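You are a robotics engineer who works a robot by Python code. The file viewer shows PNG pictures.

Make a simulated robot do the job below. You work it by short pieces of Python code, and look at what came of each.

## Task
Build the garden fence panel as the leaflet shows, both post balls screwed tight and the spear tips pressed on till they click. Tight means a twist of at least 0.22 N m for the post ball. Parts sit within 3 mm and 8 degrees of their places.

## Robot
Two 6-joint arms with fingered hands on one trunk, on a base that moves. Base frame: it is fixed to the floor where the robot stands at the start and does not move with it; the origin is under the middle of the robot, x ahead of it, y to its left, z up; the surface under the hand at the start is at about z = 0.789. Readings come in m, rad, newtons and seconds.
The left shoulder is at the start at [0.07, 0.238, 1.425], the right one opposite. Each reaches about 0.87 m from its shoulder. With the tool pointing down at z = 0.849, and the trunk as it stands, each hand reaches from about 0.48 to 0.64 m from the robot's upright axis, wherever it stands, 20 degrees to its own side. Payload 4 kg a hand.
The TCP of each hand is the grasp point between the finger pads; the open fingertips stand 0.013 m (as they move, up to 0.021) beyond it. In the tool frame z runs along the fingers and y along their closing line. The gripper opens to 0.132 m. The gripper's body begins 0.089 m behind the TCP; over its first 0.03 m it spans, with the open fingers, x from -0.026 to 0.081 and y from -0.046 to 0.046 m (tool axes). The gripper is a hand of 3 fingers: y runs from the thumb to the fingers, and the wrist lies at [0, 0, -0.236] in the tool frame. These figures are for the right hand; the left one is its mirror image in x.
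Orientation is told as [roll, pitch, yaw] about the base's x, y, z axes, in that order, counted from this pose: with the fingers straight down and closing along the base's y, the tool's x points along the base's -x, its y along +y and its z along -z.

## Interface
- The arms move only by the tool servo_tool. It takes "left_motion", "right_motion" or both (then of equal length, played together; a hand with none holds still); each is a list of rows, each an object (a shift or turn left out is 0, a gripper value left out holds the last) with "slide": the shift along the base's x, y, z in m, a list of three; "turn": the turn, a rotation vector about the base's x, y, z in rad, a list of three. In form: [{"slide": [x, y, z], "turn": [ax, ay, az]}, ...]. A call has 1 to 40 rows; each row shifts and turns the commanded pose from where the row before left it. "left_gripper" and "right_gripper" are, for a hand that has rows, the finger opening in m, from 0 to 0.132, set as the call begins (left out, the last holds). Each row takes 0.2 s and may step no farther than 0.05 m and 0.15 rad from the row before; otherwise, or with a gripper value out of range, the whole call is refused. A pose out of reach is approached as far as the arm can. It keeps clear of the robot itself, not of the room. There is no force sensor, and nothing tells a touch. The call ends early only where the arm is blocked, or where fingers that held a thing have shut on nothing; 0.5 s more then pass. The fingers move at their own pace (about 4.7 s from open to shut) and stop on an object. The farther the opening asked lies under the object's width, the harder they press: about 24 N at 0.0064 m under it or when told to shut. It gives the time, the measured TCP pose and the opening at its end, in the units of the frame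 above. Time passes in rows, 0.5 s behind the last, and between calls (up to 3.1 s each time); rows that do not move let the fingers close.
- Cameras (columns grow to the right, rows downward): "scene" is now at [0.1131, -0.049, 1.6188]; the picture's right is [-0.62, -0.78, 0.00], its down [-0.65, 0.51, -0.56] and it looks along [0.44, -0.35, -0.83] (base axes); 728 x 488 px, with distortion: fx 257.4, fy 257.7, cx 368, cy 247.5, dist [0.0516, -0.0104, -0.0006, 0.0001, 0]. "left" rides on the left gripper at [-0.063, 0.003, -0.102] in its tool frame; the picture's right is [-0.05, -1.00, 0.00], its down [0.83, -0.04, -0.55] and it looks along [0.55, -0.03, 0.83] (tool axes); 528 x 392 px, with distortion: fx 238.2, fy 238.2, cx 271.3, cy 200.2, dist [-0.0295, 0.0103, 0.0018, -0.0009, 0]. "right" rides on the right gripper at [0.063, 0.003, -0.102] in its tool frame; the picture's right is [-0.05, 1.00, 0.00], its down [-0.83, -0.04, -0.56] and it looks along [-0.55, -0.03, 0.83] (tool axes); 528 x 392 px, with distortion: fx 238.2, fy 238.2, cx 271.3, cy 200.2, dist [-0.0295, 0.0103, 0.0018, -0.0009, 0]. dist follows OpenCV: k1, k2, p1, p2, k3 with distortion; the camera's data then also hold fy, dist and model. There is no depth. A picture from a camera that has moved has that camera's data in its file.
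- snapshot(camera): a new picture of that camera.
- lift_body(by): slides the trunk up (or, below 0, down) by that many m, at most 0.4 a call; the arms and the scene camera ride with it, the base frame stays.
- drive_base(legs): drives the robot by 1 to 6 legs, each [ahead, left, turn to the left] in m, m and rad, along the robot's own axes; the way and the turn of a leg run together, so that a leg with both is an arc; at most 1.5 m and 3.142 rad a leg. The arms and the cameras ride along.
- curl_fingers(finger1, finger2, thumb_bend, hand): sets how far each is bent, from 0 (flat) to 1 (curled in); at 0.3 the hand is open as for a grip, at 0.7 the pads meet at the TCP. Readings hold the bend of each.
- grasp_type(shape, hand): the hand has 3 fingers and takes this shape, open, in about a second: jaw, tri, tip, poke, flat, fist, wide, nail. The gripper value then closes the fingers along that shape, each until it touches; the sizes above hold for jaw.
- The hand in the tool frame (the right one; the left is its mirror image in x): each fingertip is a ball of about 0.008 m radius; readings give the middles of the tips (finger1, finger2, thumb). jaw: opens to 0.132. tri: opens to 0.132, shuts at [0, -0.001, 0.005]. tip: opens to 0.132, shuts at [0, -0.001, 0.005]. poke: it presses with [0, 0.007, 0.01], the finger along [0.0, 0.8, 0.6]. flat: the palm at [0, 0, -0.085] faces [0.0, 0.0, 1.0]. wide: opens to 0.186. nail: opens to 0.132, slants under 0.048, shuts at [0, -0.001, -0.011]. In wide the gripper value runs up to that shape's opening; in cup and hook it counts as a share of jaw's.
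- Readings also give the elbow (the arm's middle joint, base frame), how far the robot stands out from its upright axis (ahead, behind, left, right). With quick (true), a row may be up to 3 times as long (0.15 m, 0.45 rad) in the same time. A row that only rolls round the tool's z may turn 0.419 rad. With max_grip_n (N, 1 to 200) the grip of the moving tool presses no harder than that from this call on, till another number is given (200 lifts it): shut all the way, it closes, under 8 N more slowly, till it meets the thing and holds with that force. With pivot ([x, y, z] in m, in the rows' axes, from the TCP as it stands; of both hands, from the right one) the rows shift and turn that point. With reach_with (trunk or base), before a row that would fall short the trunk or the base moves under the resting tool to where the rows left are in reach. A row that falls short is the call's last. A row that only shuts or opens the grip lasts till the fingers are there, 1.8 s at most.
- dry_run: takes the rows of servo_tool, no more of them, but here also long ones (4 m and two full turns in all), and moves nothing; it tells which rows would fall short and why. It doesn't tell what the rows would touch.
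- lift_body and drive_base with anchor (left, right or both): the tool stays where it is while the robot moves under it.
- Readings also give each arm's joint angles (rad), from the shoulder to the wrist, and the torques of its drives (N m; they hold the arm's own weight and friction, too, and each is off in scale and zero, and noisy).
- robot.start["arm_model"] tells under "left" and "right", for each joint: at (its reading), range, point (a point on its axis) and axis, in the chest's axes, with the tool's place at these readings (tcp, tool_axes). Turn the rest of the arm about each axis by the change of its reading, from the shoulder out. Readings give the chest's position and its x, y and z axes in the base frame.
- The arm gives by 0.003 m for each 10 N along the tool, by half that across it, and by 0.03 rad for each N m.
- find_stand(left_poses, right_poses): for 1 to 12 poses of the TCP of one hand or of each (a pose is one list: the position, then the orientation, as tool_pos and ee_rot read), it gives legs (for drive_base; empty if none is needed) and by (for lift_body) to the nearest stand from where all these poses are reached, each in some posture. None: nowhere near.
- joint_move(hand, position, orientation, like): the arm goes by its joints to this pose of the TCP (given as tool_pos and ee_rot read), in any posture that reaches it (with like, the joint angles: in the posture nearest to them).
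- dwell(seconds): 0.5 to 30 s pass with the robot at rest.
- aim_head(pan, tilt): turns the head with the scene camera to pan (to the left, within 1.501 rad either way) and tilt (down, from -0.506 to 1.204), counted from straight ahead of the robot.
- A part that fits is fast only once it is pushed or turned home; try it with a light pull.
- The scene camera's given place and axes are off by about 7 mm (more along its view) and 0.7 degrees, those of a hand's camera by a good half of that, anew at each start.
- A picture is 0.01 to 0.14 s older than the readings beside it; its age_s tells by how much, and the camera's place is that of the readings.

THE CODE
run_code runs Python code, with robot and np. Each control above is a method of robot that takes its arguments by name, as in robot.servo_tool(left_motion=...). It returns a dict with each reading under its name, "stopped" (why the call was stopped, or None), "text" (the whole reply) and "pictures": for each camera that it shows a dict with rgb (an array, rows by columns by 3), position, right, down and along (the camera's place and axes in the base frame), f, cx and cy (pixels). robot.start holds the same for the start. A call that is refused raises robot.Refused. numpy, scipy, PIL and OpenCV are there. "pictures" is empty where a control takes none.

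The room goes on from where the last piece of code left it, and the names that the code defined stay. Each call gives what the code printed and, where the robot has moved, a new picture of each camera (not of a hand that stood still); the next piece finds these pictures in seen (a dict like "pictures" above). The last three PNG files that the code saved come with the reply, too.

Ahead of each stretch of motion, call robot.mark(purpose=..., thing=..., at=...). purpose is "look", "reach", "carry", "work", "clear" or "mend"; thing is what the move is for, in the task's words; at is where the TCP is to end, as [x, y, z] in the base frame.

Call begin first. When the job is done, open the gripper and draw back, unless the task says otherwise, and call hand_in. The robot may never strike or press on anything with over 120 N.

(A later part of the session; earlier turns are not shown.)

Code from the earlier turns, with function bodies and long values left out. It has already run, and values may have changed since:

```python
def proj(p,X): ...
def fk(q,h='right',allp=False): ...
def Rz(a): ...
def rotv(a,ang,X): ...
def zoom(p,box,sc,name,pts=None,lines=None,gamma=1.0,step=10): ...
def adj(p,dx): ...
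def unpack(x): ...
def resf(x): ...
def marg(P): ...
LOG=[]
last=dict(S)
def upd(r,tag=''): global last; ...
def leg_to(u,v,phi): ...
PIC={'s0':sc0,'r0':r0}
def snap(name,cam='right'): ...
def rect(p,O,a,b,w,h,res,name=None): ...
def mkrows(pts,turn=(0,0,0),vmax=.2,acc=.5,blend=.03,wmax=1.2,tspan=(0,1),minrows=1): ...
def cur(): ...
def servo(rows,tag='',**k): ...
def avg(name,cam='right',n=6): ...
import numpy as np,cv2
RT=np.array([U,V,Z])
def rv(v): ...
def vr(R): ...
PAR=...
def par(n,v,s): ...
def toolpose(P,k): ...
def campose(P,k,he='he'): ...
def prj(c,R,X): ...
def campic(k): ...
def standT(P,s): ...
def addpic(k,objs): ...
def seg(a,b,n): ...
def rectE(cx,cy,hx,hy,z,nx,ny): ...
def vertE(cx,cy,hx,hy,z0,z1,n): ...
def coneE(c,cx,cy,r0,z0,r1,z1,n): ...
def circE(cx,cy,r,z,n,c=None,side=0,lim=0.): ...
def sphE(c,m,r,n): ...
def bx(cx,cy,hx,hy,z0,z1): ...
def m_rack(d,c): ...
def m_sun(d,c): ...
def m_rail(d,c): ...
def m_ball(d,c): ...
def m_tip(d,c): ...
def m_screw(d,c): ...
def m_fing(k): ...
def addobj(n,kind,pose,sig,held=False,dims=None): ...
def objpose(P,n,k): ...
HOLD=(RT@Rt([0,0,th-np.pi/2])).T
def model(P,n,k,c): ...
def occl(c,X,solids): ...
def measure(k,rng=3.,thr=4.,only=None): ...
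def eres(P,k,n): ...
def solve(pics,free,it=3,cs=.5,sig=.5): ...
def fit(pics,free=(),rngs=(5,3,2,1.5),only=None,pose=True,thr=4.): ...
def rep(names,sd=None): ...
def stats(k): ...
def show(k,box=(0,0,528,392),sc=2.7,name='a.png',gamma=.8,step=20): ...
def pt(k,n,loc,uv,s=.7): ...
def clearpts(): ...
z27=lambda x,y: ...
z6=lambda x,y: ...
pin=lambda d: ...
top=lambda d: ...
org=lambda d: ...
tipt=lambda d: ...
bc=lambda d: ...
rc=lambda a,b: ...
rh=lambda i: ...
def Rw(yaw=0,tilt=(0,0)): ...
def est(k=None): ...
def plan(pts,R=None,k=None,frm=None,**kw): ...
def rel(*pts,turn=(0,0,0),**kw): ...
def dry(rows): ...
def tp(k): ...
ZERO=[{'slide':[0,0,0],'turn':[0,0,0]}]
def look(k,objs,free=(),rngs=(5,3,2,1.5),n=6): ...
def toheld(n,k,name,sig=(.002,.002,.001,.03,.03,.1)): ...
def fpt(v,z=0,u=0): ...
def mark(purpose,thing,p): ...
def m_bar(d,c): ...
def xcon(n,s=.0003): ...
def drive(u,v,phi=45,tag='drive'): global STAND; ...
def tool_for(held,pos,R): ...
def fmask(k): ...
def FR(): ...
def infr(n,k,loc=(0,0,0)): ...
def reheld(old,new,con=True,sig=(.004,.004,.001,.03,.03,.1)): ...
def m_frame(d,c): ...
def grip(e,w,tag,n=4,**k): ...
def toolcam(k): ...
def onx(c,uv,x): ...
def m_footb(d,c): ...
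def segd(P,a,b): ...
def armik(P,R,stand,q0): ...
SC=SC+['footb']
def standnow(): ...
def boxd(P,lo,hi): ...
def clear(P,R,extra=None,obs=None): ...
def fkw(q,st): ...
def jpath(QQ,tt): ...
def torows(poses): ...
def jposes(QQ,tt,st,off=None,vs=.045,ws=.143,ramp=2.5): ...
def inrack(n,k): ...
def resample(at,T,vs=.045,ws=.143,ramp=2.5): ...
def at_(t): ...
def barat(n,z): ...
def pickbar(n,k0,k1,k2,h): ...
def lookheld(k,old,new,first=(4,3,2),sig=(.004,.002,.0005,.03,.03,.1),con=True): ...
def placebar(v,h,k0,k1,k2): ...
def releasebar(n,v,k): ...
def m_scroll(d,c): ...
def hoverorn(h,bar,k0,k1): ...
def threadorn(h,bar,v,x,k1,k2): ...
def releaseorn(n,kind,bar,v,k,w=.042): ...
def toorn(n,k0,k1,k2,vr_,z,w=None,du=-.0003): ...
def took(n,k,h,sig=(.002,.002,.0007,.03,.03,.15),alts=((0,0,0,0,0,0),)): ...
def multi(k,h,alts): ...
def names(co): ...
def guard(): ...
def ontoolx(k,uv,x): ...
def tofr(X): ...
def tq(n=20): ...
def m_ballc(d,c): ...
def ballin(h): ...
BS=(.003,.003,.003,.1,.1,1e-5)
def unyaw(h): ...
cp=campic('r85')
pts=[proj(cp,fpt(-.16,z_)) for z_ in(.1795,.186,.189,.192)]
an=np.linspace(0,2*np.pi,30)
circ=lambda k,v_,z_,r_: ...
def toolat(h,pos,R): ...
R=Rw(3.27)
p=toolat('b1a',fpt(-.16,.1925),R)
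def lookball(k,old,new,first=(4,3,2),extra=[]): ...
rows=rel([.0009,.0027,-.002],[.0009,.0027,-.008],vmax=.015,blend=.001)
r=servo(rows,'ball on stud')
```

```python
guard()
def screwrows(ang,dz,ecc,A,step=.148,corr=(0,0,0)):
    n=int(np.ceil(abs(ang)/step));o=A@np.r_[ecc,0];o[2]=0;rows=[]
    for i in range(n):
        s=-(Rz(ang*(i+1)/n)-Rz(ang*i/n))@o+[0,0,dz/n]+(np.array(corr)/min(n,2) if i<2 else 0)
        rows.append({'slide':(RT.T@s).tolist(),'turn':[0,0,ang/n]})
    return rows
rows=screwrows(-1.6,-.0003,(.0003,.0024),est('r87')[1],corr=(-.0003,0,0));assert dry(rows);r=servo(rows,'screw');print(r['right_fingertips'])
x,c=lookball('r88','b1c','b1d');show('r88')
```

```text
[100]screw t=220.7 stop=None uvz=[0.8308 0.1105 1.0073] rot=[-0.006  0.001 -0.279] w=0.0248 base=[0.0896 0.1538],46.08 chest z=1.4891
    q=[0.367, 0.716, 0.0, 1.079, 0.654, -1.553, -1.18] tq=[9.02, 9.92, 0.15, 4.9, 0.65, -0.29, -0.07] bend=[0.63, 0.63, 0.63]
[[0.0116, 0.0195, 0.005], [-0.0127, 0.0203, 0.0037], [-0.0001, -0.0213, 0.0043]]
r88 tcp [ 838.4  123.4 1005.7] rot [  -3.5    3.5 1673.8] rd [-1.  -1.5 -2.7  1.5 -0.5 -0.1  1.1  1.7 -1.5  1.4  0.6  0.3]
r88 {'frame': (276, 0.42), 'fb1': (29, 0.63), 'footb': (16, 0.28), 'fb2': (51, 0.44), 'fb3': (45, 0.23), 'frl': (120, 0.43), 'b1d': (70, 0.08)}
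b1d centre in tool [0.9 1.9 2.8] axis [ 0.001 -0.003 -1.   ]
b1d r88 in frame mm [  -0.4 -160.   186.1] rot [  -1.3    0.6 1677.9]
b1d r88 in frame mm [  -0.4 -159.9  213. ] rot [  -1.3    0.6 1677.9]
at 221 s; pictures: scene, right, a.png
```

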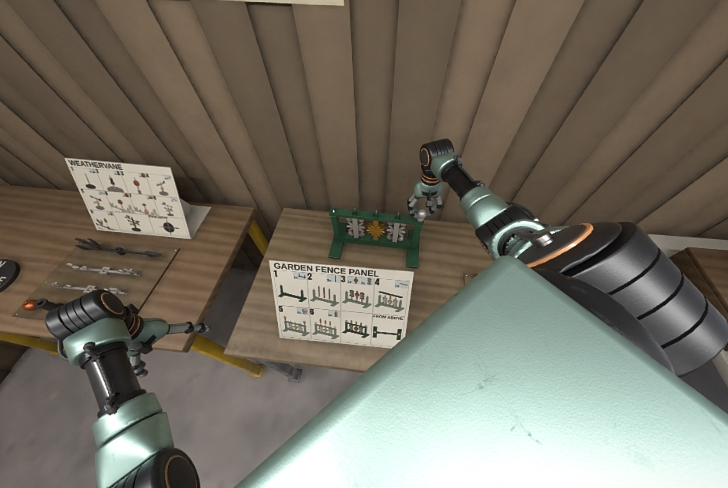

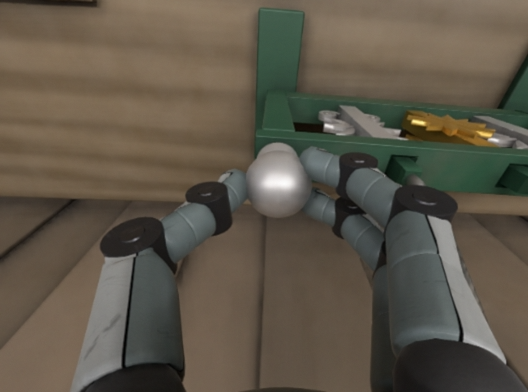

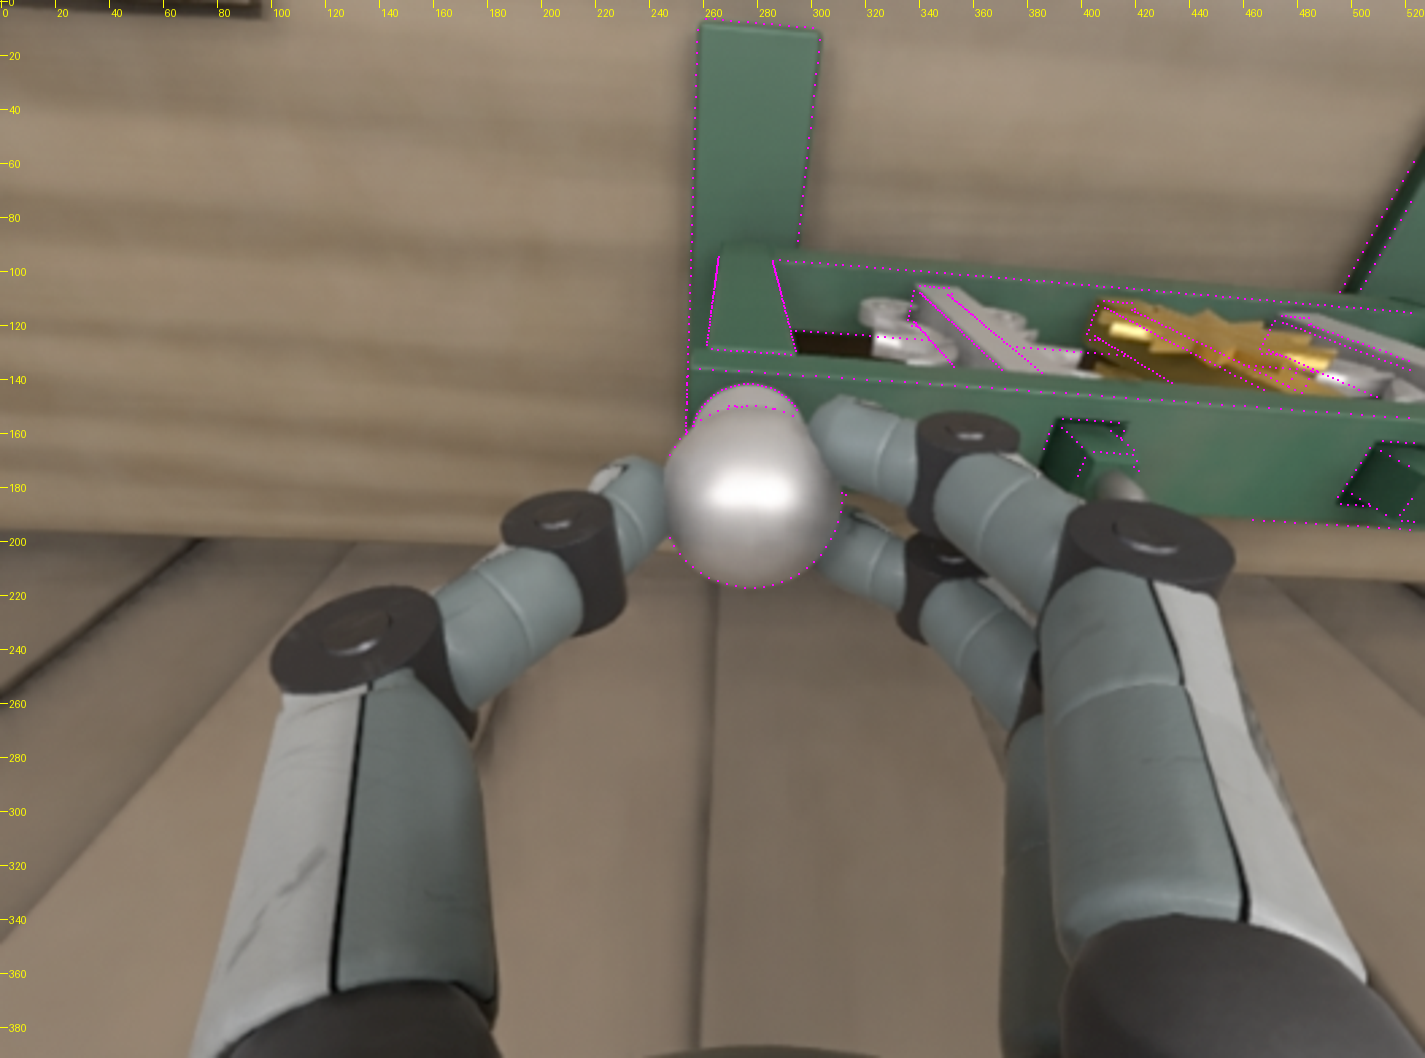

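```python
guard()
print(type(LOG[-1]),LOG[-1].keys() if isinstance(LOG[-1],dict) else [type(a) for a in LOG[-1]])
L_=[a if isinstance(a,dict) else a[1] for a in LOG]
def jac(s):
    q=s['right_joint angles'];P,T,pts,axs=fk(q,'right',True);Cx=RT@np.array(s['chest axes']).T
    J=np.array([np.r_[Cx@np.cross(a,P-p),Cx@a] for p,a in zip(pts,axs)]);return J,P,T,pts,axs
def gfeat(s):
    J,P,T,pts,axs=jac(s);g_=np.array([0,0,9.81]);M=[(pts[3],1),(pts[5],4),(pts[4],3),(pts[6],5),(P,6),(P+T@[.1,0,0],6)]
    return np.array([[axs[j]@np.cross(m-pts[j],g_) if j<=up else 0 for m,up in M] for j in range(7)])
free_=[s for i,s in enumerate(L_[:99]) if 'right_joint torques' in s and not 85<=i<=90]
GF=np.array([gfeat(s) for s in free_]);TQ=np.array([s['right_joint torques'] for s in free_]);GC={}
for j in(0,1,3,4,5,6):
    X=np.c_[GF[:,j],np.ones(len(GF))];w=np.ones(len(X))
    for it in range(8):
        co=np.linalg.solve(X.T@(X*w[:,None])+np.eye(7)*1e-2,X.T@(TQ[:,j]*w));e_=TQ[:,j]-X@co;s_=1.48*np.median(np.abs(e_));w=1/(1+(e_/2/s_)**2)
    GC[j]=(co,s_);print(j,np.round(co,2),round(s_,3))
def force(s=None):
    s=s or last;J=jac(s)[0];G=gfeat(s);js=[0,1,3,4,5,6];d=np.array([s['right_joint torques'][j]-np.r_[G[j],1]@GC[j][0] for j in js]);sg=np.array([GC[j][1] for j in js])
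    A_=J[js][:,[0,1,2,5]]/sg[:,None];f=np.linalg.lstsq(A_,d/sg,rcond=None)[0];print('hand pushes uvz N',np.round(f[:3],1),'twist z Nm',round(f[3],3),'dtq',np.round(d,2));return f
for i in(86,87,89,90,91,96,97,98,99,100): print(i,end=' ');force(L_[i])
```

```text
<class 'tuple'> [<class 'str'>, <class 'dict'>]
0 [ 1.97  0.77  0.51  0.69  0.41 -0.02 -0.7 ] 0.315
1 [ 2.99  1.48 -0.46  1.02 -0.56  0.39  0.66] 0.545
3 [0.   0.51 2.1  0.44 0.23 0.06 0.37] 0.404
4 [ 0.    0.    0.    0.1   0.42 -0.02 -0.06] 0.081
5 [ 0.    0.    0.    0.11  0.46 -0.   -0.01] 0.091
6 [ 0.    0.    0.    0.   -0.    0.08 -0.06] 0.048
86 hand pushes uvz N [-0.   0.2  3.1] twist z Nm -0.009 dtq [0.78 1.65 0.96 0.06 0.08 0.01]
87 hand pushes uvz N [0.  0.5 2.9] twist z Nm -0.0 dtq [0.9  1.32 0.9  0.09 0.12 0.  ]
89 hand pushes uvz N [0.1 0.3 3.6] twist z Nm 0.027 dtq [ 1.85  0.29  0.69  0.02  0.03 -0.03]
90 hand pushes uvz N [1.  1.3 2.5] twist z Nm -0.049 dtq [1.61 0.69 1.68 0.2  0.36 0.05]
91 hand pushes uvz N [-0.  -0.  -0.1] twist z Nm 0.009 dtq [-0.15 -0.06  0.14 -0.01 -0.01 -0.01]
96 hand pushes uvz N [ 0.1 -0.3  0.3] twist z Nm -0.016 dtq [ 0.32 -0.8  -0.21 -0.11 -0.08  0.01]
97 hand pushes uvz N [-0.2  0.1 -1.1] twist z Nm -0.018 dtq [-0.75  0.22  0.32  0.05  0.01  0.02]
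98 hand pushes uvz N [ 0.3 -0.2 -0. ] twist z Nm -0.022 dtq [-0.01  0.15  0.12 -0.09  0.04  0.02]
99 hand pushes uvz N [ 0.2  2.8 -1.4] twist z Nm 0.032 dtq [ 0.94 -3.67  0.39  0.46  0.28 -0.03]
100 hand pushes uvz N [-2.5  2.  -1.8] twist z Nm 0.006 dtq [-0.99 -2.14 -0.09  0.73 -0.29 -0.01]
at 221 s; pictures: none, as the robot has not moved
```

```python
guard()
A=est('r88')[1]
try:
    rows=screwrows(-4.05,-.0024,(.0003,.0019),A,step=.26,corr=(.0006,-.0005,0));assert dry(rows);r=servo(rows,'screw')
except robot.Refused as ex:
    print('refused',ex)
    rows=screwrows(-4.05,-.0024,(.0003,.0019),A,corr=(.0006,-.0005,0));assert dry(rows);r=servo(rows,'screw')
print(r['right_fingertips']);force()
x,c=lookball('r89','b1d','b1e');show('r89')
```

```text
[101]screw t=224.2 stop=None uvz=[0.8314 0.1135 1.0052] rot=[ 0.001 -0.004  1.949] w=0.0248 base=[0.0895 0.1538],46.08 chest z=1.4889
    q=[0.384, 0.707, 0.0, 1.056, 0.649, -1.55, 2.866] tq=[9.51, 8.98, 0.44, 4.88, 0.73, 0.15, 0.01] bend=[0.63, 0.63, 0.63]
[[0.0116, 0.0195, 0.005], [-0.0118, 0.0213, 0.0041], [0.0, -0.0195, 0.004]]
hand pushes uvz N [-0.9  3.3 -3.9] twist z Nm -0.072 dtq [-0.64 -3.54 -0.21  0.77  0.16  0.07]
r89 tcp [ 839.1  126.6 1005.9] rot [   -2.2     5.1 -2384.3] rd [ 0.1 -0.1  1.1  0.8 -0.4 -0.7 -0.1  0.2 -0.3 -1.5  0.1  0.7]
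r89 {'frame': (210, 0.29), 'sw2': (7, 0.57), 'fb1': (33, 0.16), 'footb': (9, 0.04), 'frl': (53, 0.2), 'b1e': (58, 0.09)}
b1e centre in tool [0.6 2.3 3. ] axis [-0.022  0.003 -1.   ]
b1e r89 in frame mm [   0.4 -160.8  186.1] rot [   11.3   -19.7 -2380.2]
b1e r89 in frame mm [   0.1 -160.5  213. ] rot [   11.3   -19.7 -2380.2]
at 224 s; pictures: scene, right, a.png
```

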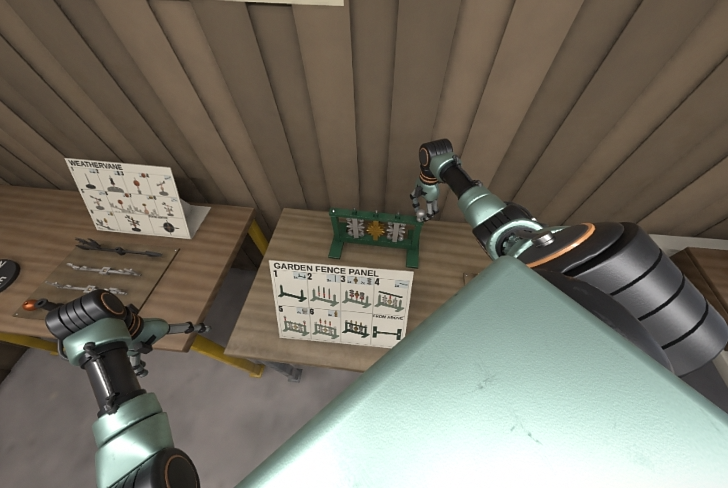

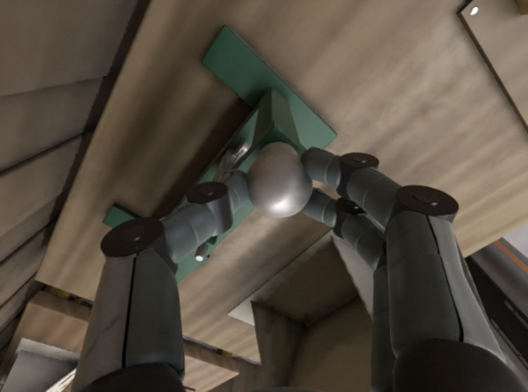

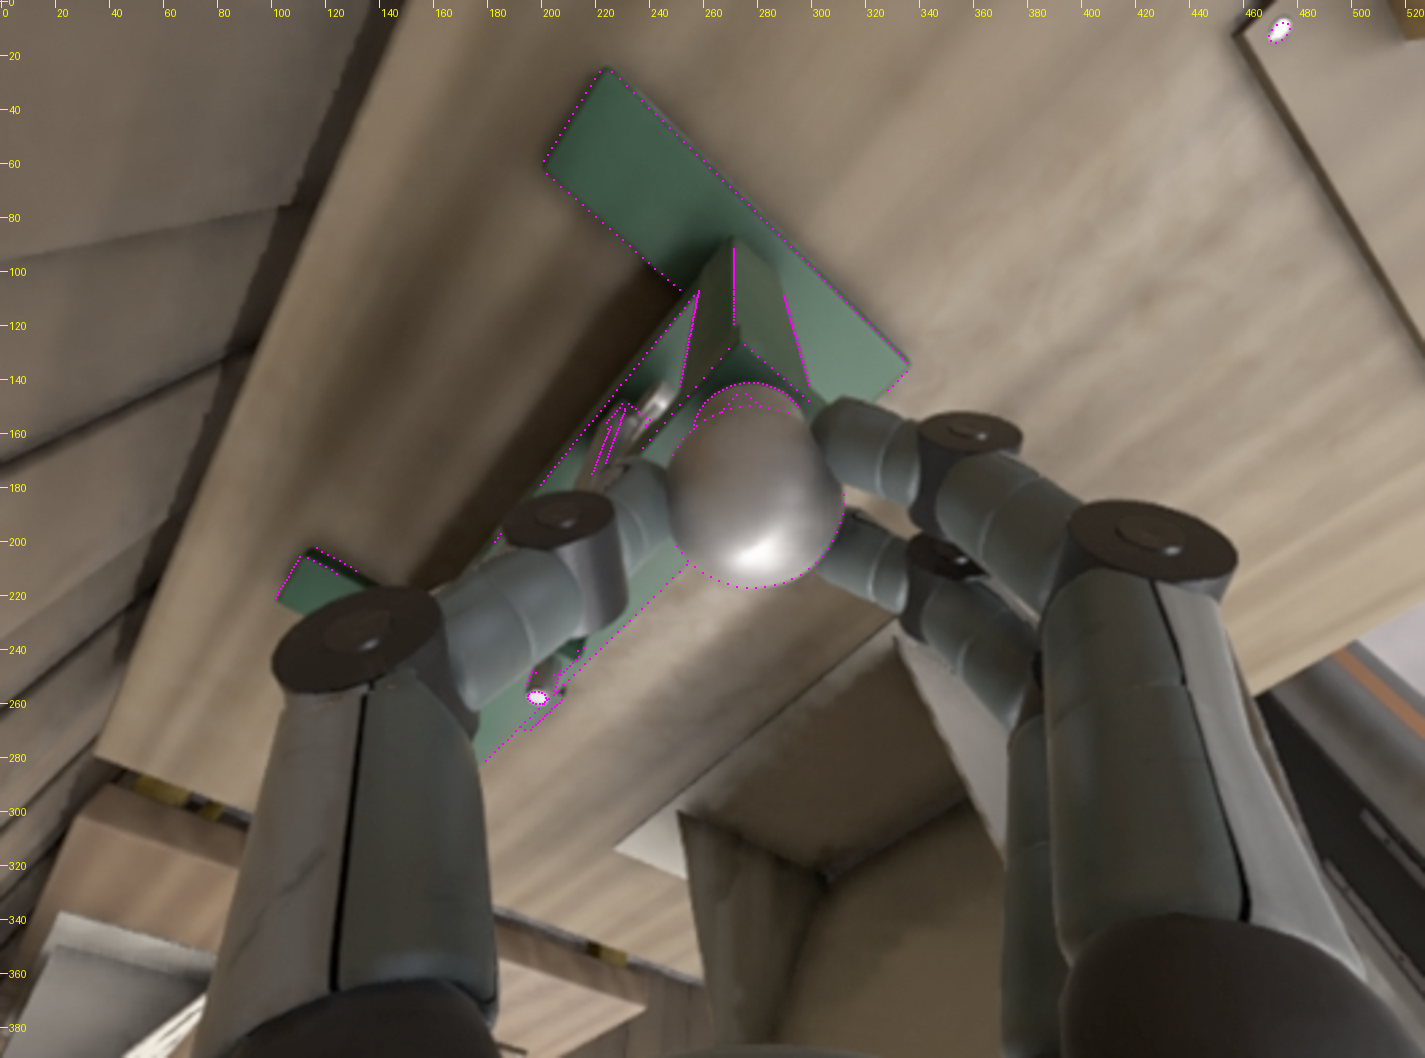

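```python
guard()
mark('work','first post ball',est('r89')[0])
rows=rel([.0002,-.0005,.005],vmax=.02);r=servo(rows,'light pull');print(r['right_fingertips']);force()
x,c=lookball('r90','b1e','b1f');show('r90',(190,110,370,250),6,'b.png')
```

```text
[102]light pull t=224.8 stop=None uvz=[0.8315 0.1133 1.0057] rot=[ 0.003 -0.007  1.954] w=0.0254 base=[0.0896 0.1538],46.08 chest z=1.4885
    q=[0.375, 0.712, 0.0, 1.07, 0.66, -1.555, 2.868] tq=[12.1, 13.24, -0.06, 6.45, 0.21, -0.2, 0.02] bend=[0.63, 0.63, 0.63]
[[0.0116, 0.0195, 0.005], [-0.0128, 0.0199, 0.0033], [0.0001, -0.0212, 0.0042]]
hand pushes uvz N [-1.2  0.6  5.3] twist z Nm -0.082 dtq [ 2.03  0.66  1.39  0.25 -0.19  0.08]
r90 tcp [ 839.2  126.4 1006.5] rot [   -5.9     6.8 -2381.1] rd [ 1.3 -0.9  1.3  0.2 -0.7 -1.5 -1.5  1.1  1.6 -1.1  0.3  1.5]
r90 {'frame': (202, 0.24), 'sw2': (6, 0.59), 'fb1': (33, 0.2), 'footb': (8, 0.02), 'frl': (62, 0.19), 'b1f': (63, 0.09)}
b1f centre in tool [0.5 2.3 3.6] axis [-0.023  0.004 -1.   ]
b1f r90 in frame mm [   0.5 -160.9  186.1] rot [   10.3   -18.3 -2377. ]
b1f r90 in frame mm [   0.2 -160.6  213. ] rot [   10.3   -18.3 -2377. ]
at 225 s; pictures: scene, b.png
```

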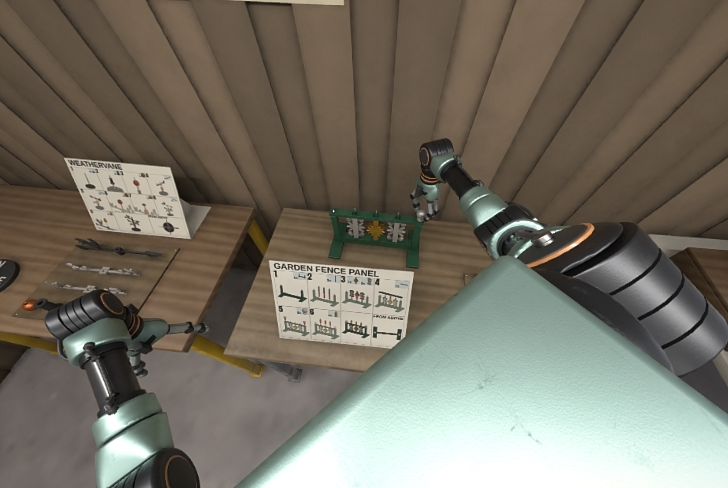

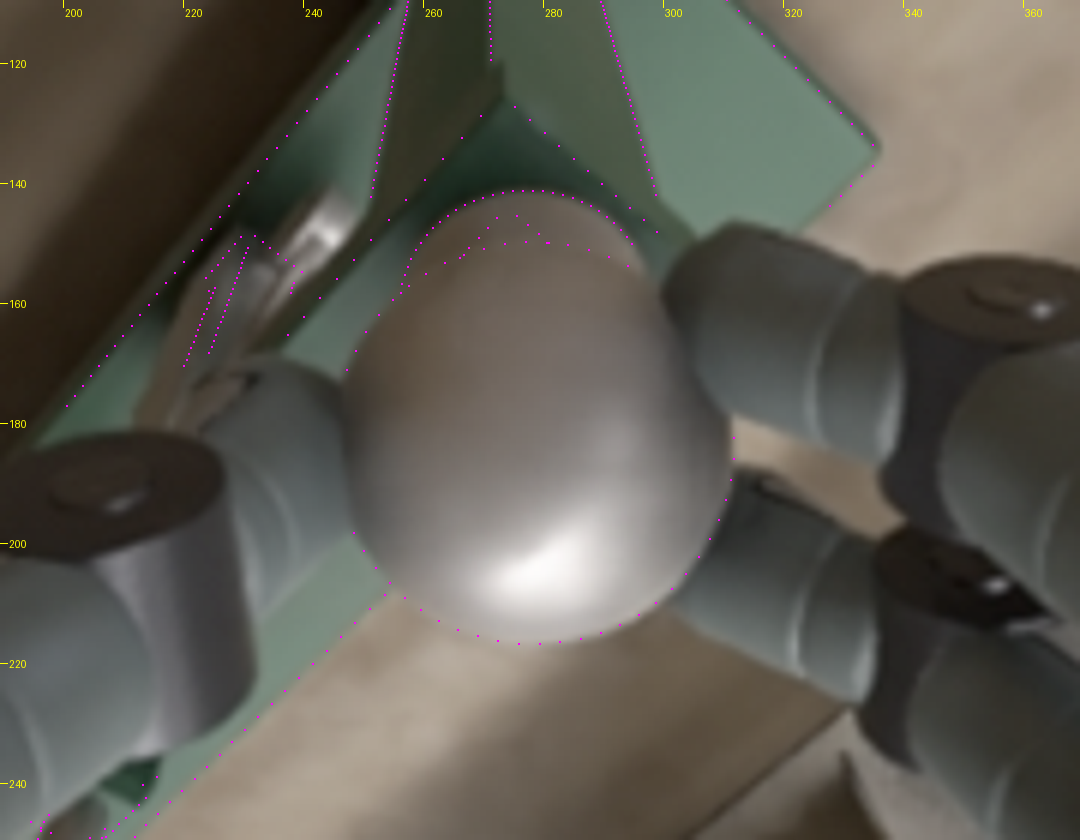

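```python
guard()
ECC=(.0003,.0022)
def postball(n,v,z):
    addobj(n,'ballc',np.r_[fpt(v,z)-[0,0,PAR['z0'][0]],0,0,0],[.0002,.0002,.003,.004,.004,1e-5],dims='dballc')
def rewind(k0,k1,n,v,z,dz=0.,q6=-2.85):
    A=est(k0)[1];ang=last['right_joint angles'][6]-q6
    rows=[{'slide':[0,0,dz],'turn':[0,0,0]}]+ZERO+screwrows(ang,0,ECC,A,step=.4);assert dry(rows);r=servo(rows,'rewind',right_gripper=.043)
    postball(n,v,z);look(k1,SC+['fing',n],rngs=(4,3,2));sd=fit([k1],['o'+n],rngs=(3,2,1.5));tp(k1);stats(k1);x,a=infr(n,None)
    p,A=est(k1);e=p-(fpt(v,x[2]+.0269)-A@[*ECC,.004]);print('tcp error',np.round(e*1000,1));return x[2],e
z,e=rewind('r90','r91','pb1',-.16,.1858,dz=-.0025);show('r91')
```

```text
[103]rewind t=228.9 stop=None uvz=[0.8317 0.1109 1.0059] rot=[-0.002  0.     1.393] w=0.0427 base=[0.0896 0.1538],46.08 chest z=1.4892
    q=[0.377, 0.714, 0.0, 1.065, 0.654, -1.548, -2.857] tq=[10.61, 11.8, 0.16, 5.02, -0.16, -0.13, -0.14] bend=[0.57, 0.57, 0.57]
r91 tcp [ 840.2  125.1 1006.7] rot [    1.5    -0.8 -2942.5] rd [ 0.5 -0.7  1.3 -0.7  0.8 -1.2 -0.6  0.9  0.4 -0.1 -1.   1.3]
r91 {'frame': (247, 0.34), 'fb1': (59, 0.28), 'footb': (26, 0.08), 'fb2': (49, 0.23), 'fb3': (51, 0.39), 'frl': (270, 0.28), 'fing': (56, 0.28), 'pb1': (90, 0.32)}
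r91 tcp [ 840.5  124.6 1006.7] rot [    1.      0.4 -2941.5] rd [ 0.5 -0.7  1.4 -0.   1.2 -1.2 -0.6  0.8  0.4  0.6 -0.6  1.3]
r91 {'frame': (247, 0.23), 'fb1': (57, 0.34), 'footb': (27, 0.07), 'fb2': (46, 0.26), 'fb3': (47, 0.39), 'frl': (269, 0.22), 'fing': (56, 0.28), 'pb1': (89, 0.16)}
pb1 None in frame mm [   0.3 -160.6  186. ] rot [-1.5  2.3  4.1]
tcp error [ 0.6 -1.1 -0. ]
at 229 s; pictures: scene, right, a.png
```

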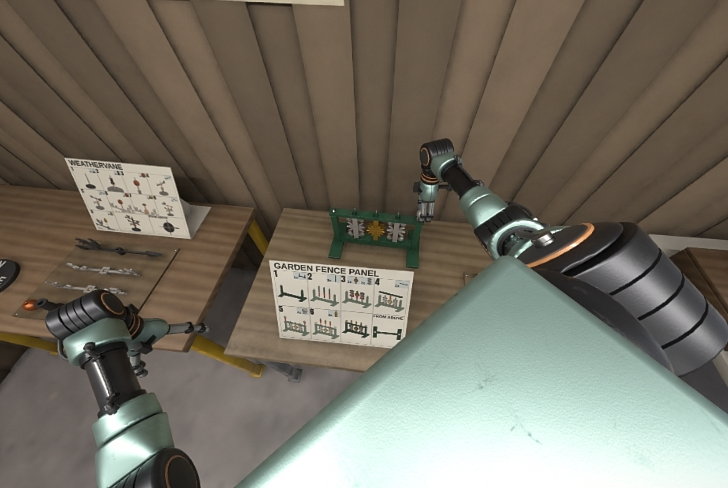

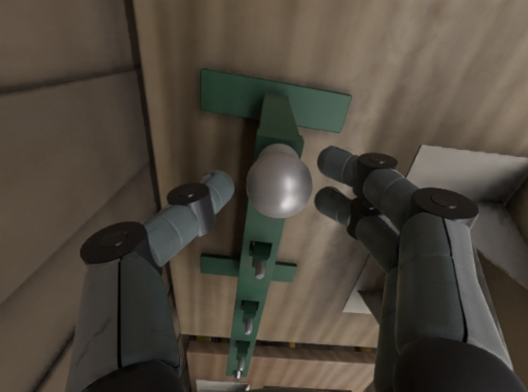

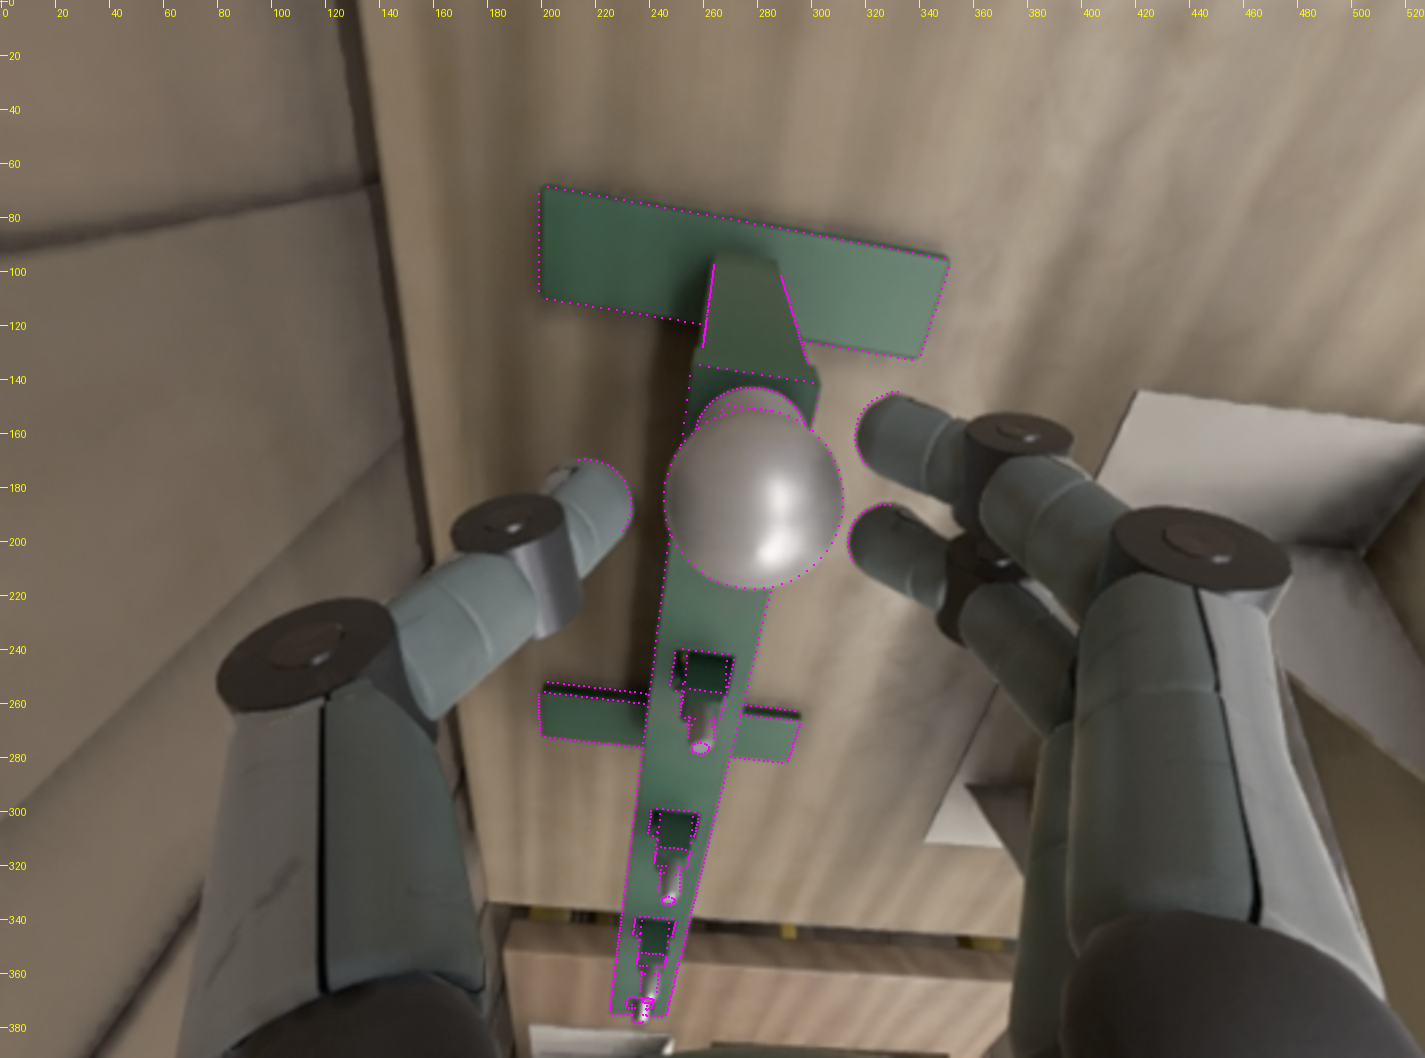

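```python
guard()
def stroke(k0,e,ang,dz,n=12,step=.3):
    A=est(k0)[1]
    rows=[{'slide':(-RT.T@np.array(e)).tolist(),'turn':[0,0,0]}]+ZERO*3+screwrows(-ang,dz,ECC,A,step=step);assert dry(rows)
    r=servo(rows,'screw',right_gripper=0.0,max_grip_n=n);print(r['right_fingertips']);return force()
def seeball(k1,n,v,z):
    postball(n,v,z);look(k1,SC+[n],rngs=(4,3,2));sd=fit([k1],['o'+n],rngs=(3,2,1.5));tp(k1);x,a=infr(n,None)
    p,A=est(k1);print('centre in tool',np.round(A.T@(fpt(v,x[2]+.0269)-p)*1000,1));return x[2]
f=stroke('r91',(e-[.0003,-.0005,0])*.8,5.72,-.0018)
z=seeball('r92','pb1',-.16,.184)
if abs(f[3])<.17:
    z,e=rewind('r92','r93','pb1',-.16,z);show('r93',(190,110,370,250),6,'b.png')
```

```text
[104]screw t=234.9 stop=None uvz=[0.8312 0.1153 1.0062] rot=[0.001 0.004 1.946] w=0.0273 base=[0.0896 0.1538],46.08 chest z=1.4892
    q=[0.379, 0.705, 0.0, 1.065, 0.644, -1.548, 2.875] tq=[10.54, 9.74, -0.08, 4.97, 0.48, 0.31, -0.03] bend=[0.62, 0.62, 0.62]
[[0.0117, 0.0215, 0.0049], [-0.0122, 0.0206, 0.0051], [0.0, -0.0208, 0.0036]]
hand pushes uvz N [ 0.2  2.8 -2.2] twist z Nm -0.034 dtq [ 0.41 -2.75 -0.12  0.53  0.31  0.03]
r92 tcp [ 839.   127.4 1005.2] rot [    0.8    -3.7 -2386.9] rd [ 0.9 -1.9 -1.6  1.1  0.4  0.5 -1.   2.2  1.1  0.1 -1.  -0.5]
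r92 {'frame': (220, 0.39), 'sw2': (10, 0.57), 'fb1': (42, 0.28), 'footb': (8, 0.16), 'frl': (62, 0.27), 'pb1': (66, 0.33)}
r92 tcp [ 839.   127.1 1005.7] rot [    1.     -4.7 -2387.3] rd [ 0.9 -2.  -0.9  0.5 -0.1  0.5 -1.   2.3  1.8 -0.5 -1.4 -0.5]
pb1 None in frame mm [   0.3 -160.5  185.1] rot [-1.5 -2.4  4.1]
centre in tool [0.6 2.4 3.8]
[105]rewind t=239.6 stop=None uvz=[0.832  0.1151 1.0048] rot=[0.001 0.    1.397] w=0.0436 base=[0.0896 0.1538],46.08 chest z=1.4892
    q=[0.382, 0.707, 0.0, 1.056, 0.648, -1.546, -2.866] tq=[10.34, 12.52, 0.42, 4.43, -0.01, 0.07, -0.08] bend=[0.57, 0.57, 0.57]
r93 tcp [ 839.2  127.9 1004.1] rot [   -3.3    -0.1 -2934.9] rd [-0.1 -1.3 -1.2 -0.1  1.1  0.3  0.1  1.5  0.5 -0.3 -0.5 -0.3]
r93 {'frame': (233, 0.33), 'fb1': (55, 0.19), 'footb': (26, 0.1), 'fb2': (49, 0.21), 'fb3': (48, 0.26), 'frl': (268, 0.32), 'fing': (52, 0.48), 'pb1': (87, 0.22)}
r93 tcp [ 839.5  127.2 1004.3] rot [   -3.7     0.8 -2933.4] rd [-0.1 -1.2 -0.8  0.4  1.4  0.3  0.1  1.4  0.8  0.3 -0.2 -0.3]
r93 {'frame': (235, 0.25), 'fb1': (53, 0.37), 'footb': (26, 0.08), 'fb2': (46, 0.19), 'fb3': (47, 0.3), 'frl': (265, 0.23), 'fing': (49, 0.45), 'pb1': (87, 0.19)}
pb1 None in frame mm [   0.3 -160.7  185. ] rot [-2.2  1.6  4.1]
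tcp error [-0.3  1.4 -1.4]
at 240 s; pictures: scene, b.png
```

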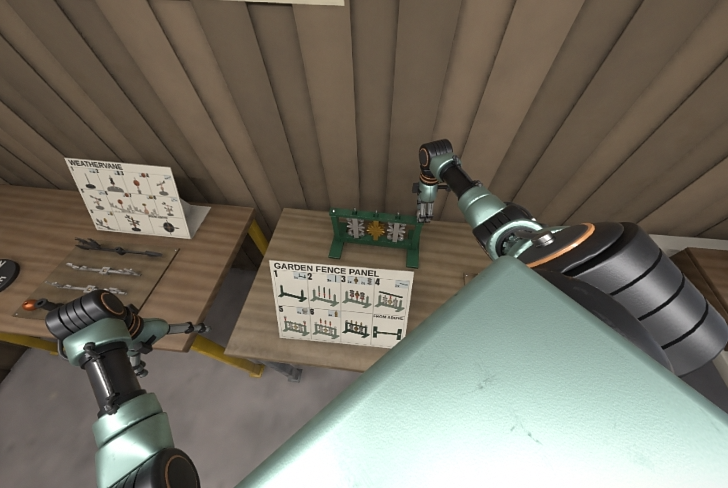

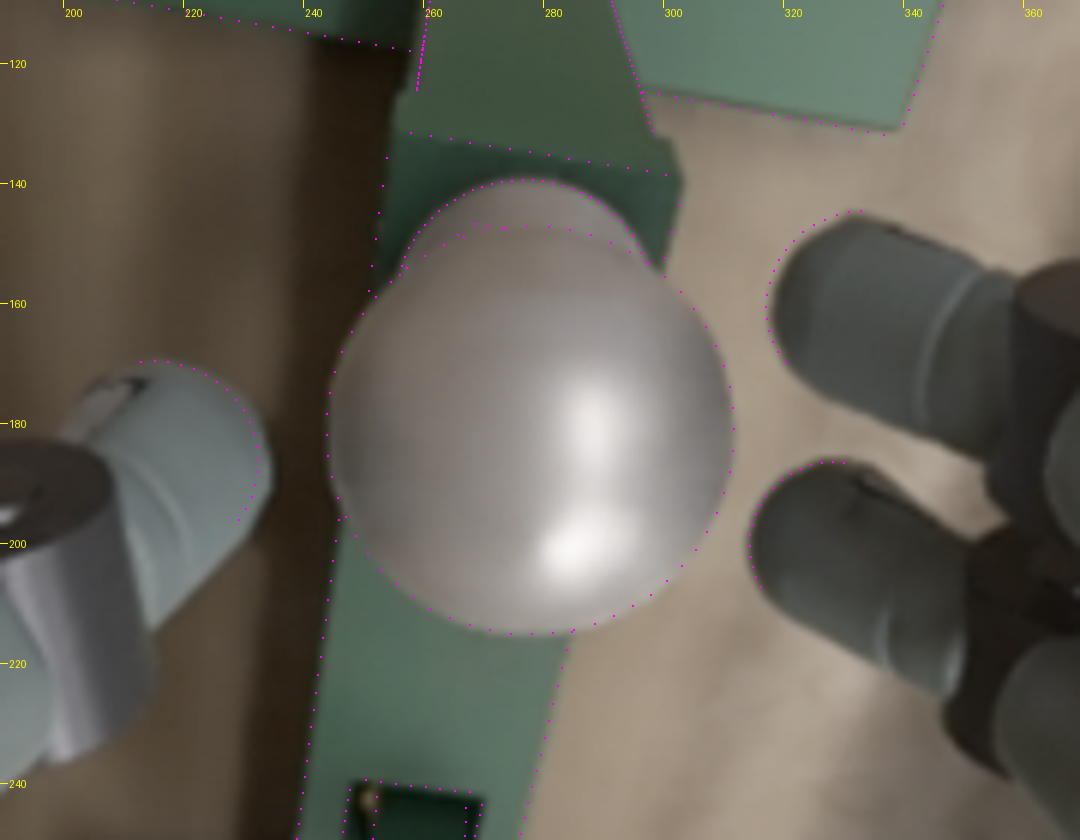

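```python
guard()
KN=[94]
def nk():
    KN[0]+=1;return 'r%d'%(KN[0]-1)
k='r93'
for it in range(3):
    f=stroke(k,(e-[.0003,-.0006,0])*.55,2.88-last['right_joint angles'][6],-.0011,step=.39)
    k=nk();z=seeball(k,'pb1',-.16,z-.0011)
    if abs(f[3])>.17 or last['stopped']: break
    k1=nk();z,e=rewind(k,k1,'pb1',-.16,z);k=k1
show(k,(190,110,370,250),6,'b.png')
```

```text
[106]screw t=244.3 stop=None uvz=[0.8301 0.1142 1.0041] rot=[ 0.001 -0.004  1.934] w=0.0275 base=[0.0895 0.1538],46.08 chest z=1.4892
    q=[0.379, 0.709, 0.0, 1.056, 0.653, -1.543, 2.88] tq=[9.94, 9.89, 0.54, 5.3, 0.28, 0.13, -0.05] bend=[0.62, 0.62, 0.62]
[[0.0123, 0.0222, 0.0055], [-0.0124, 0.0209, 0.0044], [0.0002, -0.0216, 0.0045]]
hand pushes uvz N [-0.2  1.8 -2.2] twist z Nm -0.007 dtq [-0.16 -2.68  0.23  0.32  0.13  0.01]
r94 tcp [ 838.8  126.3 1004.4] rot [   -1.6     3.4 -2400.8] rd [ 1.3 -1.2  0.4 -0.2 -1.2 -0.6 -1.5  1.4  2.  -1.7  0.2  0.6]
r94 {'frame': (217, 0.32), 'sw2': (10, 0.49), 'fb1': (49, 0.16), 'footb': (7, 0.3), 'frl': (66, 0.41), 'pb1': (66, 0.35)}
r94 tcp [ 839.   125.9 1004.4] rot [   -1.5     4.2 -2399.7] rd [ 1.3 -1.2  0.5  0.3 -1.1 -0.6 -1.5  1.4  2.  -1.1  0.4  0.6]
pb1 None in frame mm [   0.2 -160.5  183.7] rot [-1.5 -2.   4.1]
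centre in tool [-0.2  1.5  4. ]
[107]rewind t=249.0 stop=None uvz=[0.8309 0.1121 1.0025] rot=[-0.004 -0.003  1.383] w=0.0436 base=[0.0896 0.1538],46.08 chest z=1.4892
    q=[0.377, 0.709, 0.0, 1.058, 0.651, -1.538, -2.852] tq=[10.32, 11.51, 0.33, 4.79, -0.07, 0.0, -0.07] bend=[0.57, 0.57, 0.57]
r95 tcp [ 839.6  126.5 1002.9] rot [    3.2     3.  -2949.5] rd [ 0.4  0.   0.7 -1.3  1.3  0.1 -0.5 -0.1  0.3 -1.9 -0.9 -0.1]
r95 {'frame': (238, 0.35), 'fb1': (60, 0.29), 'footb': (26, 0.08), 'fb2': (48, 0.22), 'fb3': (50, 0.31), 'frl': (264, 0.29), 'fing': (55, 0.72), 'pb1': (89, 0.3)}
r95 tcp [ 839.8  125.9 1002.9] rot [    2.7     4.7 -2948.2] rd [ 0.4  0.1  0.6 -0.3  1.6  0.1 -0.5 -0.1  0.1 -0.9 -0.6 -0.1]
r95 {'frame': (236, 0.24), 'fb1': (59, 0.39), 'footb': (26, 0.09), 'fb2': (46, 0.21), 'fb3': (49, 0.36), 'frl': (264, 0.2), 'fing': (55, 0.72), 'pb1': (88, 0.16)}
pb1 None in frame mm [   0.3 -160.6  183.5] rot [-1.8  2.4  4.1]
tcp error [-0.   0.2 -1.4]
[108]screw t=254.1 stop=None uvz=[0.8314 0.1125 1.0027] rot=[0.001 0.002 1.925] w=0.0281 base=[0.0895 0.1538],46.08 chest z=1.4887
    q=[0.382, 0.703, 0.0, 1.051, 0.641, -1.543, 2.887] tq=[9.52, 10.35, 0.47, 4.16, 0.06, 0.14, -0.05] bend=[0.62, 0.62, 0.61]
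[[0.0124, 0.0208, 0.0052], [-0.0118, 0.0211, 0.0052], [0.0001, -0.0225, 0.0029]]
hand pushes uvz N [ 0.4  0.9 -3.4] twist z Nm -0.013 dtq [-0.62 -2.15 -0.93  0.11  0.15  0.01]
r96 tcp [ 838.6  126.4 1003. ] rot [   -2.     -3.9 -2408.7] rd [ 0.4 -0.8  0.5 -1.1  0.9  1.  -0.5  0.9  0.7 -1.8 -0.7 -1. ]
r96 {'frame': (214, 0.3), 'sw2': (10, 0.74), 'fb1': (52, 0.13), 'footb': (5, 0.21), 'frl': (73, 0.38), 'pb1': (71, 0.43)}
r96 tcp [ 838.6  126.2 1003. ] rot [   -1.5    -3.2 -2408.9] rd [ 0.4 -0.7  0.6 -0.5  0.7  1.  -0.5  0.8  0.8 -1.2 -0.8 -1. ]
pb1 None in frame mm [   0.1 -160.5  182.8] rot [-1.  -2.5  4.1]
centre in tool [0.3 1.4 3.5]
[109]rewind t=258.9 stop=None uvz=[0.8313 0.1131 1.0022] rot=[-0.004  0.     1.386] w=0.0426 base=[0.0896 0.1538],46.08 chest z=1.4883
    q=[0.375, 0.707, 0.0, 1.058, 0.646, -1.538, -2.855] tq=[10.88, 11.41, 0.33, 4.68, -0.1, -0.11, -0.07] bend=[0.57, 0.57, 0.57]
r97 tcp [ 839.4  126.7 1001.1] rot [    5.4    -0.9 -2945.2] rd [ 0.1 -1.4 -1.8 -0.9  0.2  0.7 -0.2  1.6  0.8  0.9 -0.6 -0.7]
r97 {'frame': (240, 0.31), 'fb1': (55, 0.24), 'footb': (27, 0.23), 'fb2': (47, 0.29), 'fb3': (52, 0.4), 'frl': (266, 0.32), 'fing': (56, 0.53), 'pb1': (89, 0.1)}
r97 tcp [ 839.7  125.7 1001.7] rot [    5.     -1.3 -2943.3] rd [ 0.1 -1.4 -0.8 -1.2  0.5  0.7 -0.1  1.7  1.7  0.7 -0.4 -0.7]
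r97 {'frame': (233, 0.25), 'fb1': (52, 0.37), 'footb': (27, 0.07), 'fb2': (44, 0.26), 'fb3': (50, 0.45), 'frl': (263, 0.2), 'fing': (55, 0.52), 'pb1': (87, 0.16)}
pb1 None in frame mm [   0.3 -160.6  182.5] rot [-1.8  2.5  4.1]
tcp error [-0.1 -0.1 -1.5]
[110]screw t=264.7 stop=None uvz=[0.8316 0.1131 1.0012] rot=[0.001 0.003 1.929] w=0.0262 base=[0.0896 0.1538],46.08 chest z=1.488
    q=[0.37, 0.709, 0.0, 1.066, 0.651, -1.543, 2.892] tq=[10.44, 14.26, 0.3, 5.74, -0.26, -0.42, -0.01] bend=[0.62, 0.62, 0.62]
[[0.0117, 0.0218, 0.0051], [-0.012, 0.0206, 0.0053], [0.0001, -0.0205, 0.0035]]
hand pushes uvz N [-1.2 -1.6  3.8] twist z Nm -0.051 dtq [ 0.41  1.68  0.68 -0.21 -0.42  0.05]
r98 tcp [ 838.6  126.6 1001.9] rot [   -1.2    -3.1 -2406. ] rd [-0.3 -1.5  1.2  0.3  1.2 -0.3  0.4  1.7  0.4 -2.8 -0.6  0.1]
r98 {'frame': (211, 0.27), 'sw2': (10, 0.73), 'fb1': (49, 0.12), 'footb': (5, 0.32), 'frl': (67, 0.3), 'pb1': (72, 0.39)}
r98 tcp [ 838.7  126.3 1002. ] rot [   -0.7    -2.2 -2406.1] rd [-0.3 -1.4  1.4  1.   1.  -0.2  0.3  1.7  0.4 -2.2 -0.8  0.1]
pb1 None in frame mm [   0.1 -160.5  181.7] rot [-1.1 -1.8  4.1]
centre in tool [0.3 1.6 3.6]
[111]rewind t=270.2 stop=None uvz=[0.8321 0.1122 1.0024] rot=[-0.001  0.001  1.388] w=0.0423 base=[0.0896 0.1538],46.08 chest z=1.4886
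    q=[0.38, 0.707, 0.0, 1.051, 0.646, -1.539, -2.861] tq=[10.06, 12.24, 0.63, 4.9, -0.1, 0.05, -0.03] bend=[0.57, 0.57, 0.57]
r99 tcp [ 840.1  125.8 1002.2] rot [   -0.3    -2.2 -2945.1] rd [ 1.  -1.9 -0.4 -0.6  1.1  0.  -1.2  2.2  0.6 -0.8 -0.6  0.1]
r99 {'frame': (251, 0.36), 'fb1': (53, 0.2), 'footb': (27, 0.12), 'fb2': (50, 0.34), 'fb3': (52, 0.36), 'frl': (267, 0.31), 'fing': (57, 0.7), 'pb1': (86, 0.21)}
r99 tcp [ 840.4  125.  1002.4] rot [   -0.7    -1.  -2943.6] rd [ 1.  -1.8 -0.   0.1  1.4  0.  -1.2  2.1  0.9 -0.1 -0.3  0.1]
r99 {'frame': (238, 0.25), 'fb1': (51, 0.32), 'footb': (27, 0.08), 'fb2': (47, 0.36), 'fb3': (49, 0.34), 'frl': (268, 0.2), 'fing': (52, 0.56), 'pb1': (86, 0.18)}
pb1 None in frame mm [   0.2 -160.6  181.3] rot [-1.6  2.9  4.1]
tcp error [ 0.6 -0.8  0.3]
at 270 s; pictures: scene, b.png
```

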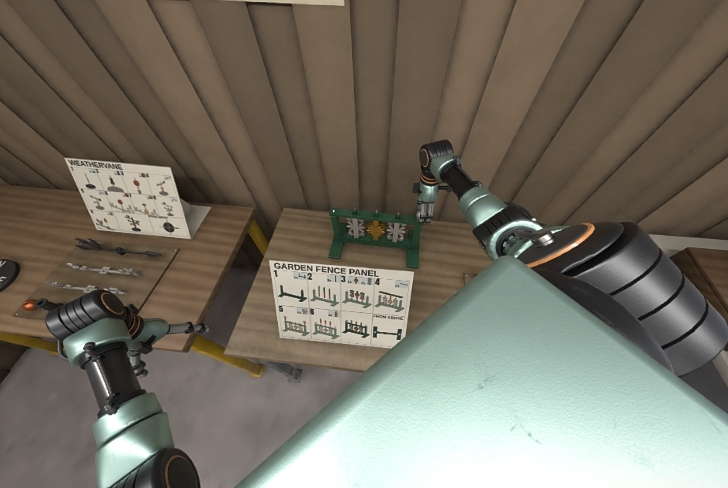

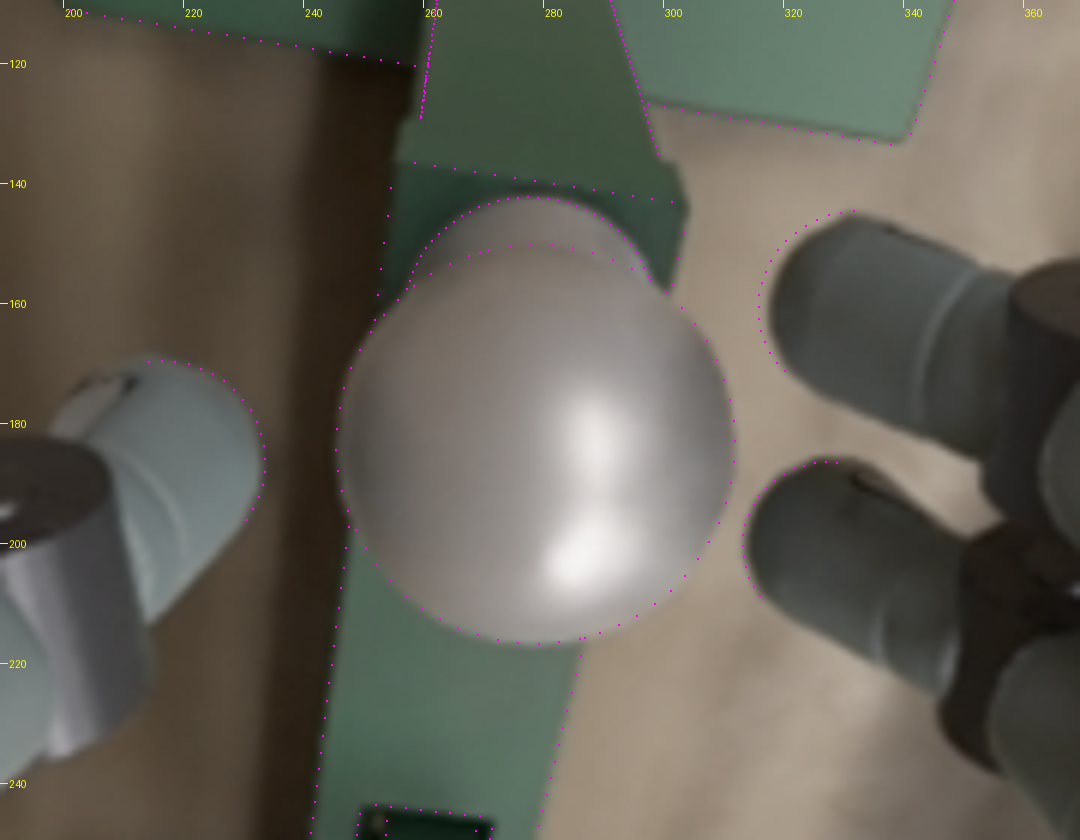

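```python
guard()
def more(ang,dz=None,step=.39,**kw):
    rows=screwrows(-ang,-ang*.0002 if dz is None else dz,ECC,est()[1],step=step);assert dry(rows);r=servo(rows,'screw',**kw);print(r['right_fingertips']);return force()
f=stroke(k,(e-[.0003,-.0006,0])*.55,4.0,-.0008,n=9,step=.39)
if abs(f[3])<.15: f=more(2.88-last['right_joint angles'][6])
k=nk();z=seeball(k,'pb1',-.16,z-.001);show(k,(190,110,370,250),6,'b.png')
```

```text
[112]screw t=274.5 stop=None uvz=[0.8287 0.1126 1.0015] rot=[-0.004  0.    -2.608] w=0.0259 base=[0.0896 0.1538],46.08 chest z=1.4886
    q=[0.363, 0.71, 0.0, 1.073, 0.66, -1.541, 1.15] tq=[7.64, 12.59, 0.03, 4.36, -0.17, -0.64, 0.04] bend=[0.62, 0.62, 0.62]
[[0.0126, 0.0205, 0.006], [-0.012, 0.0213, 0.0054], [-0.0001, -0.0213, 0.0041]]
hand pushes uvz N [-2.2 -1.8 -1.5] twist z Nm -0.101 dtq [-2.31  0.38 -0.72 -0.1  -0.63  0.1 ]
[113]screw t=276.0 stop=None uvz=[0.8337 0.1089 1.0024] rot=[0.002 0.003 1.937] w=0.0256 base=[0.0896 0.1537],46.08 chest z=1.4892
    q=[0.384, 0.707, 0.0, 1.047, 0.642, -1.541, 2.871] tq=[9.24, 7.81, 0.15, 4.14, 0.91, -1.0, 0.13] bend=[0.64, 0.61, 0.63]
[[0.0117, 0.0171, 0.0045], [-0.0119, 0.023, 0.0052], [-0.0002, -0.0209, 0.003]]
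hand pushes uvz N [-5.6  2.1 -0.9] twist z Nm -0.193 dtq [-0.9  -4.74 -0.94  0.96 -1.    0.19]
r100 tcp [ 841.6  123.4 1002.5] rot [   -1.7    -5.6 -2394.5] rd [ 1.1 -0.1  0.1 -0.9  0.2 -0.2 -1.2  0.2  1.  -1.   0.2  0.3]
r100 {'frame': (207, 0.31), 'sw2': (10, 0.74), 'fb1': (65, 0.21), 'footb': (3, 0.24), 'frl': (66, 0.29), 'pb1': (62, 0.3)}
r100 tcp [ 841.6  123.3 1002.6] rot [   -1.2    -5.5 -2395.1] rd [ 1.1 -0.1  0.4 -0.7 -0.1 -0.2 -1.3  0.2  1.2 -0.8 -0.1  0.3]
pb1 None in frame mm [   0.1 -160.3  180.7] rot [-0.  -2.3  4.1]
centre in tool [-4.   1.6  5.2]
at 276 s; pictures: scene, right, b.png
```

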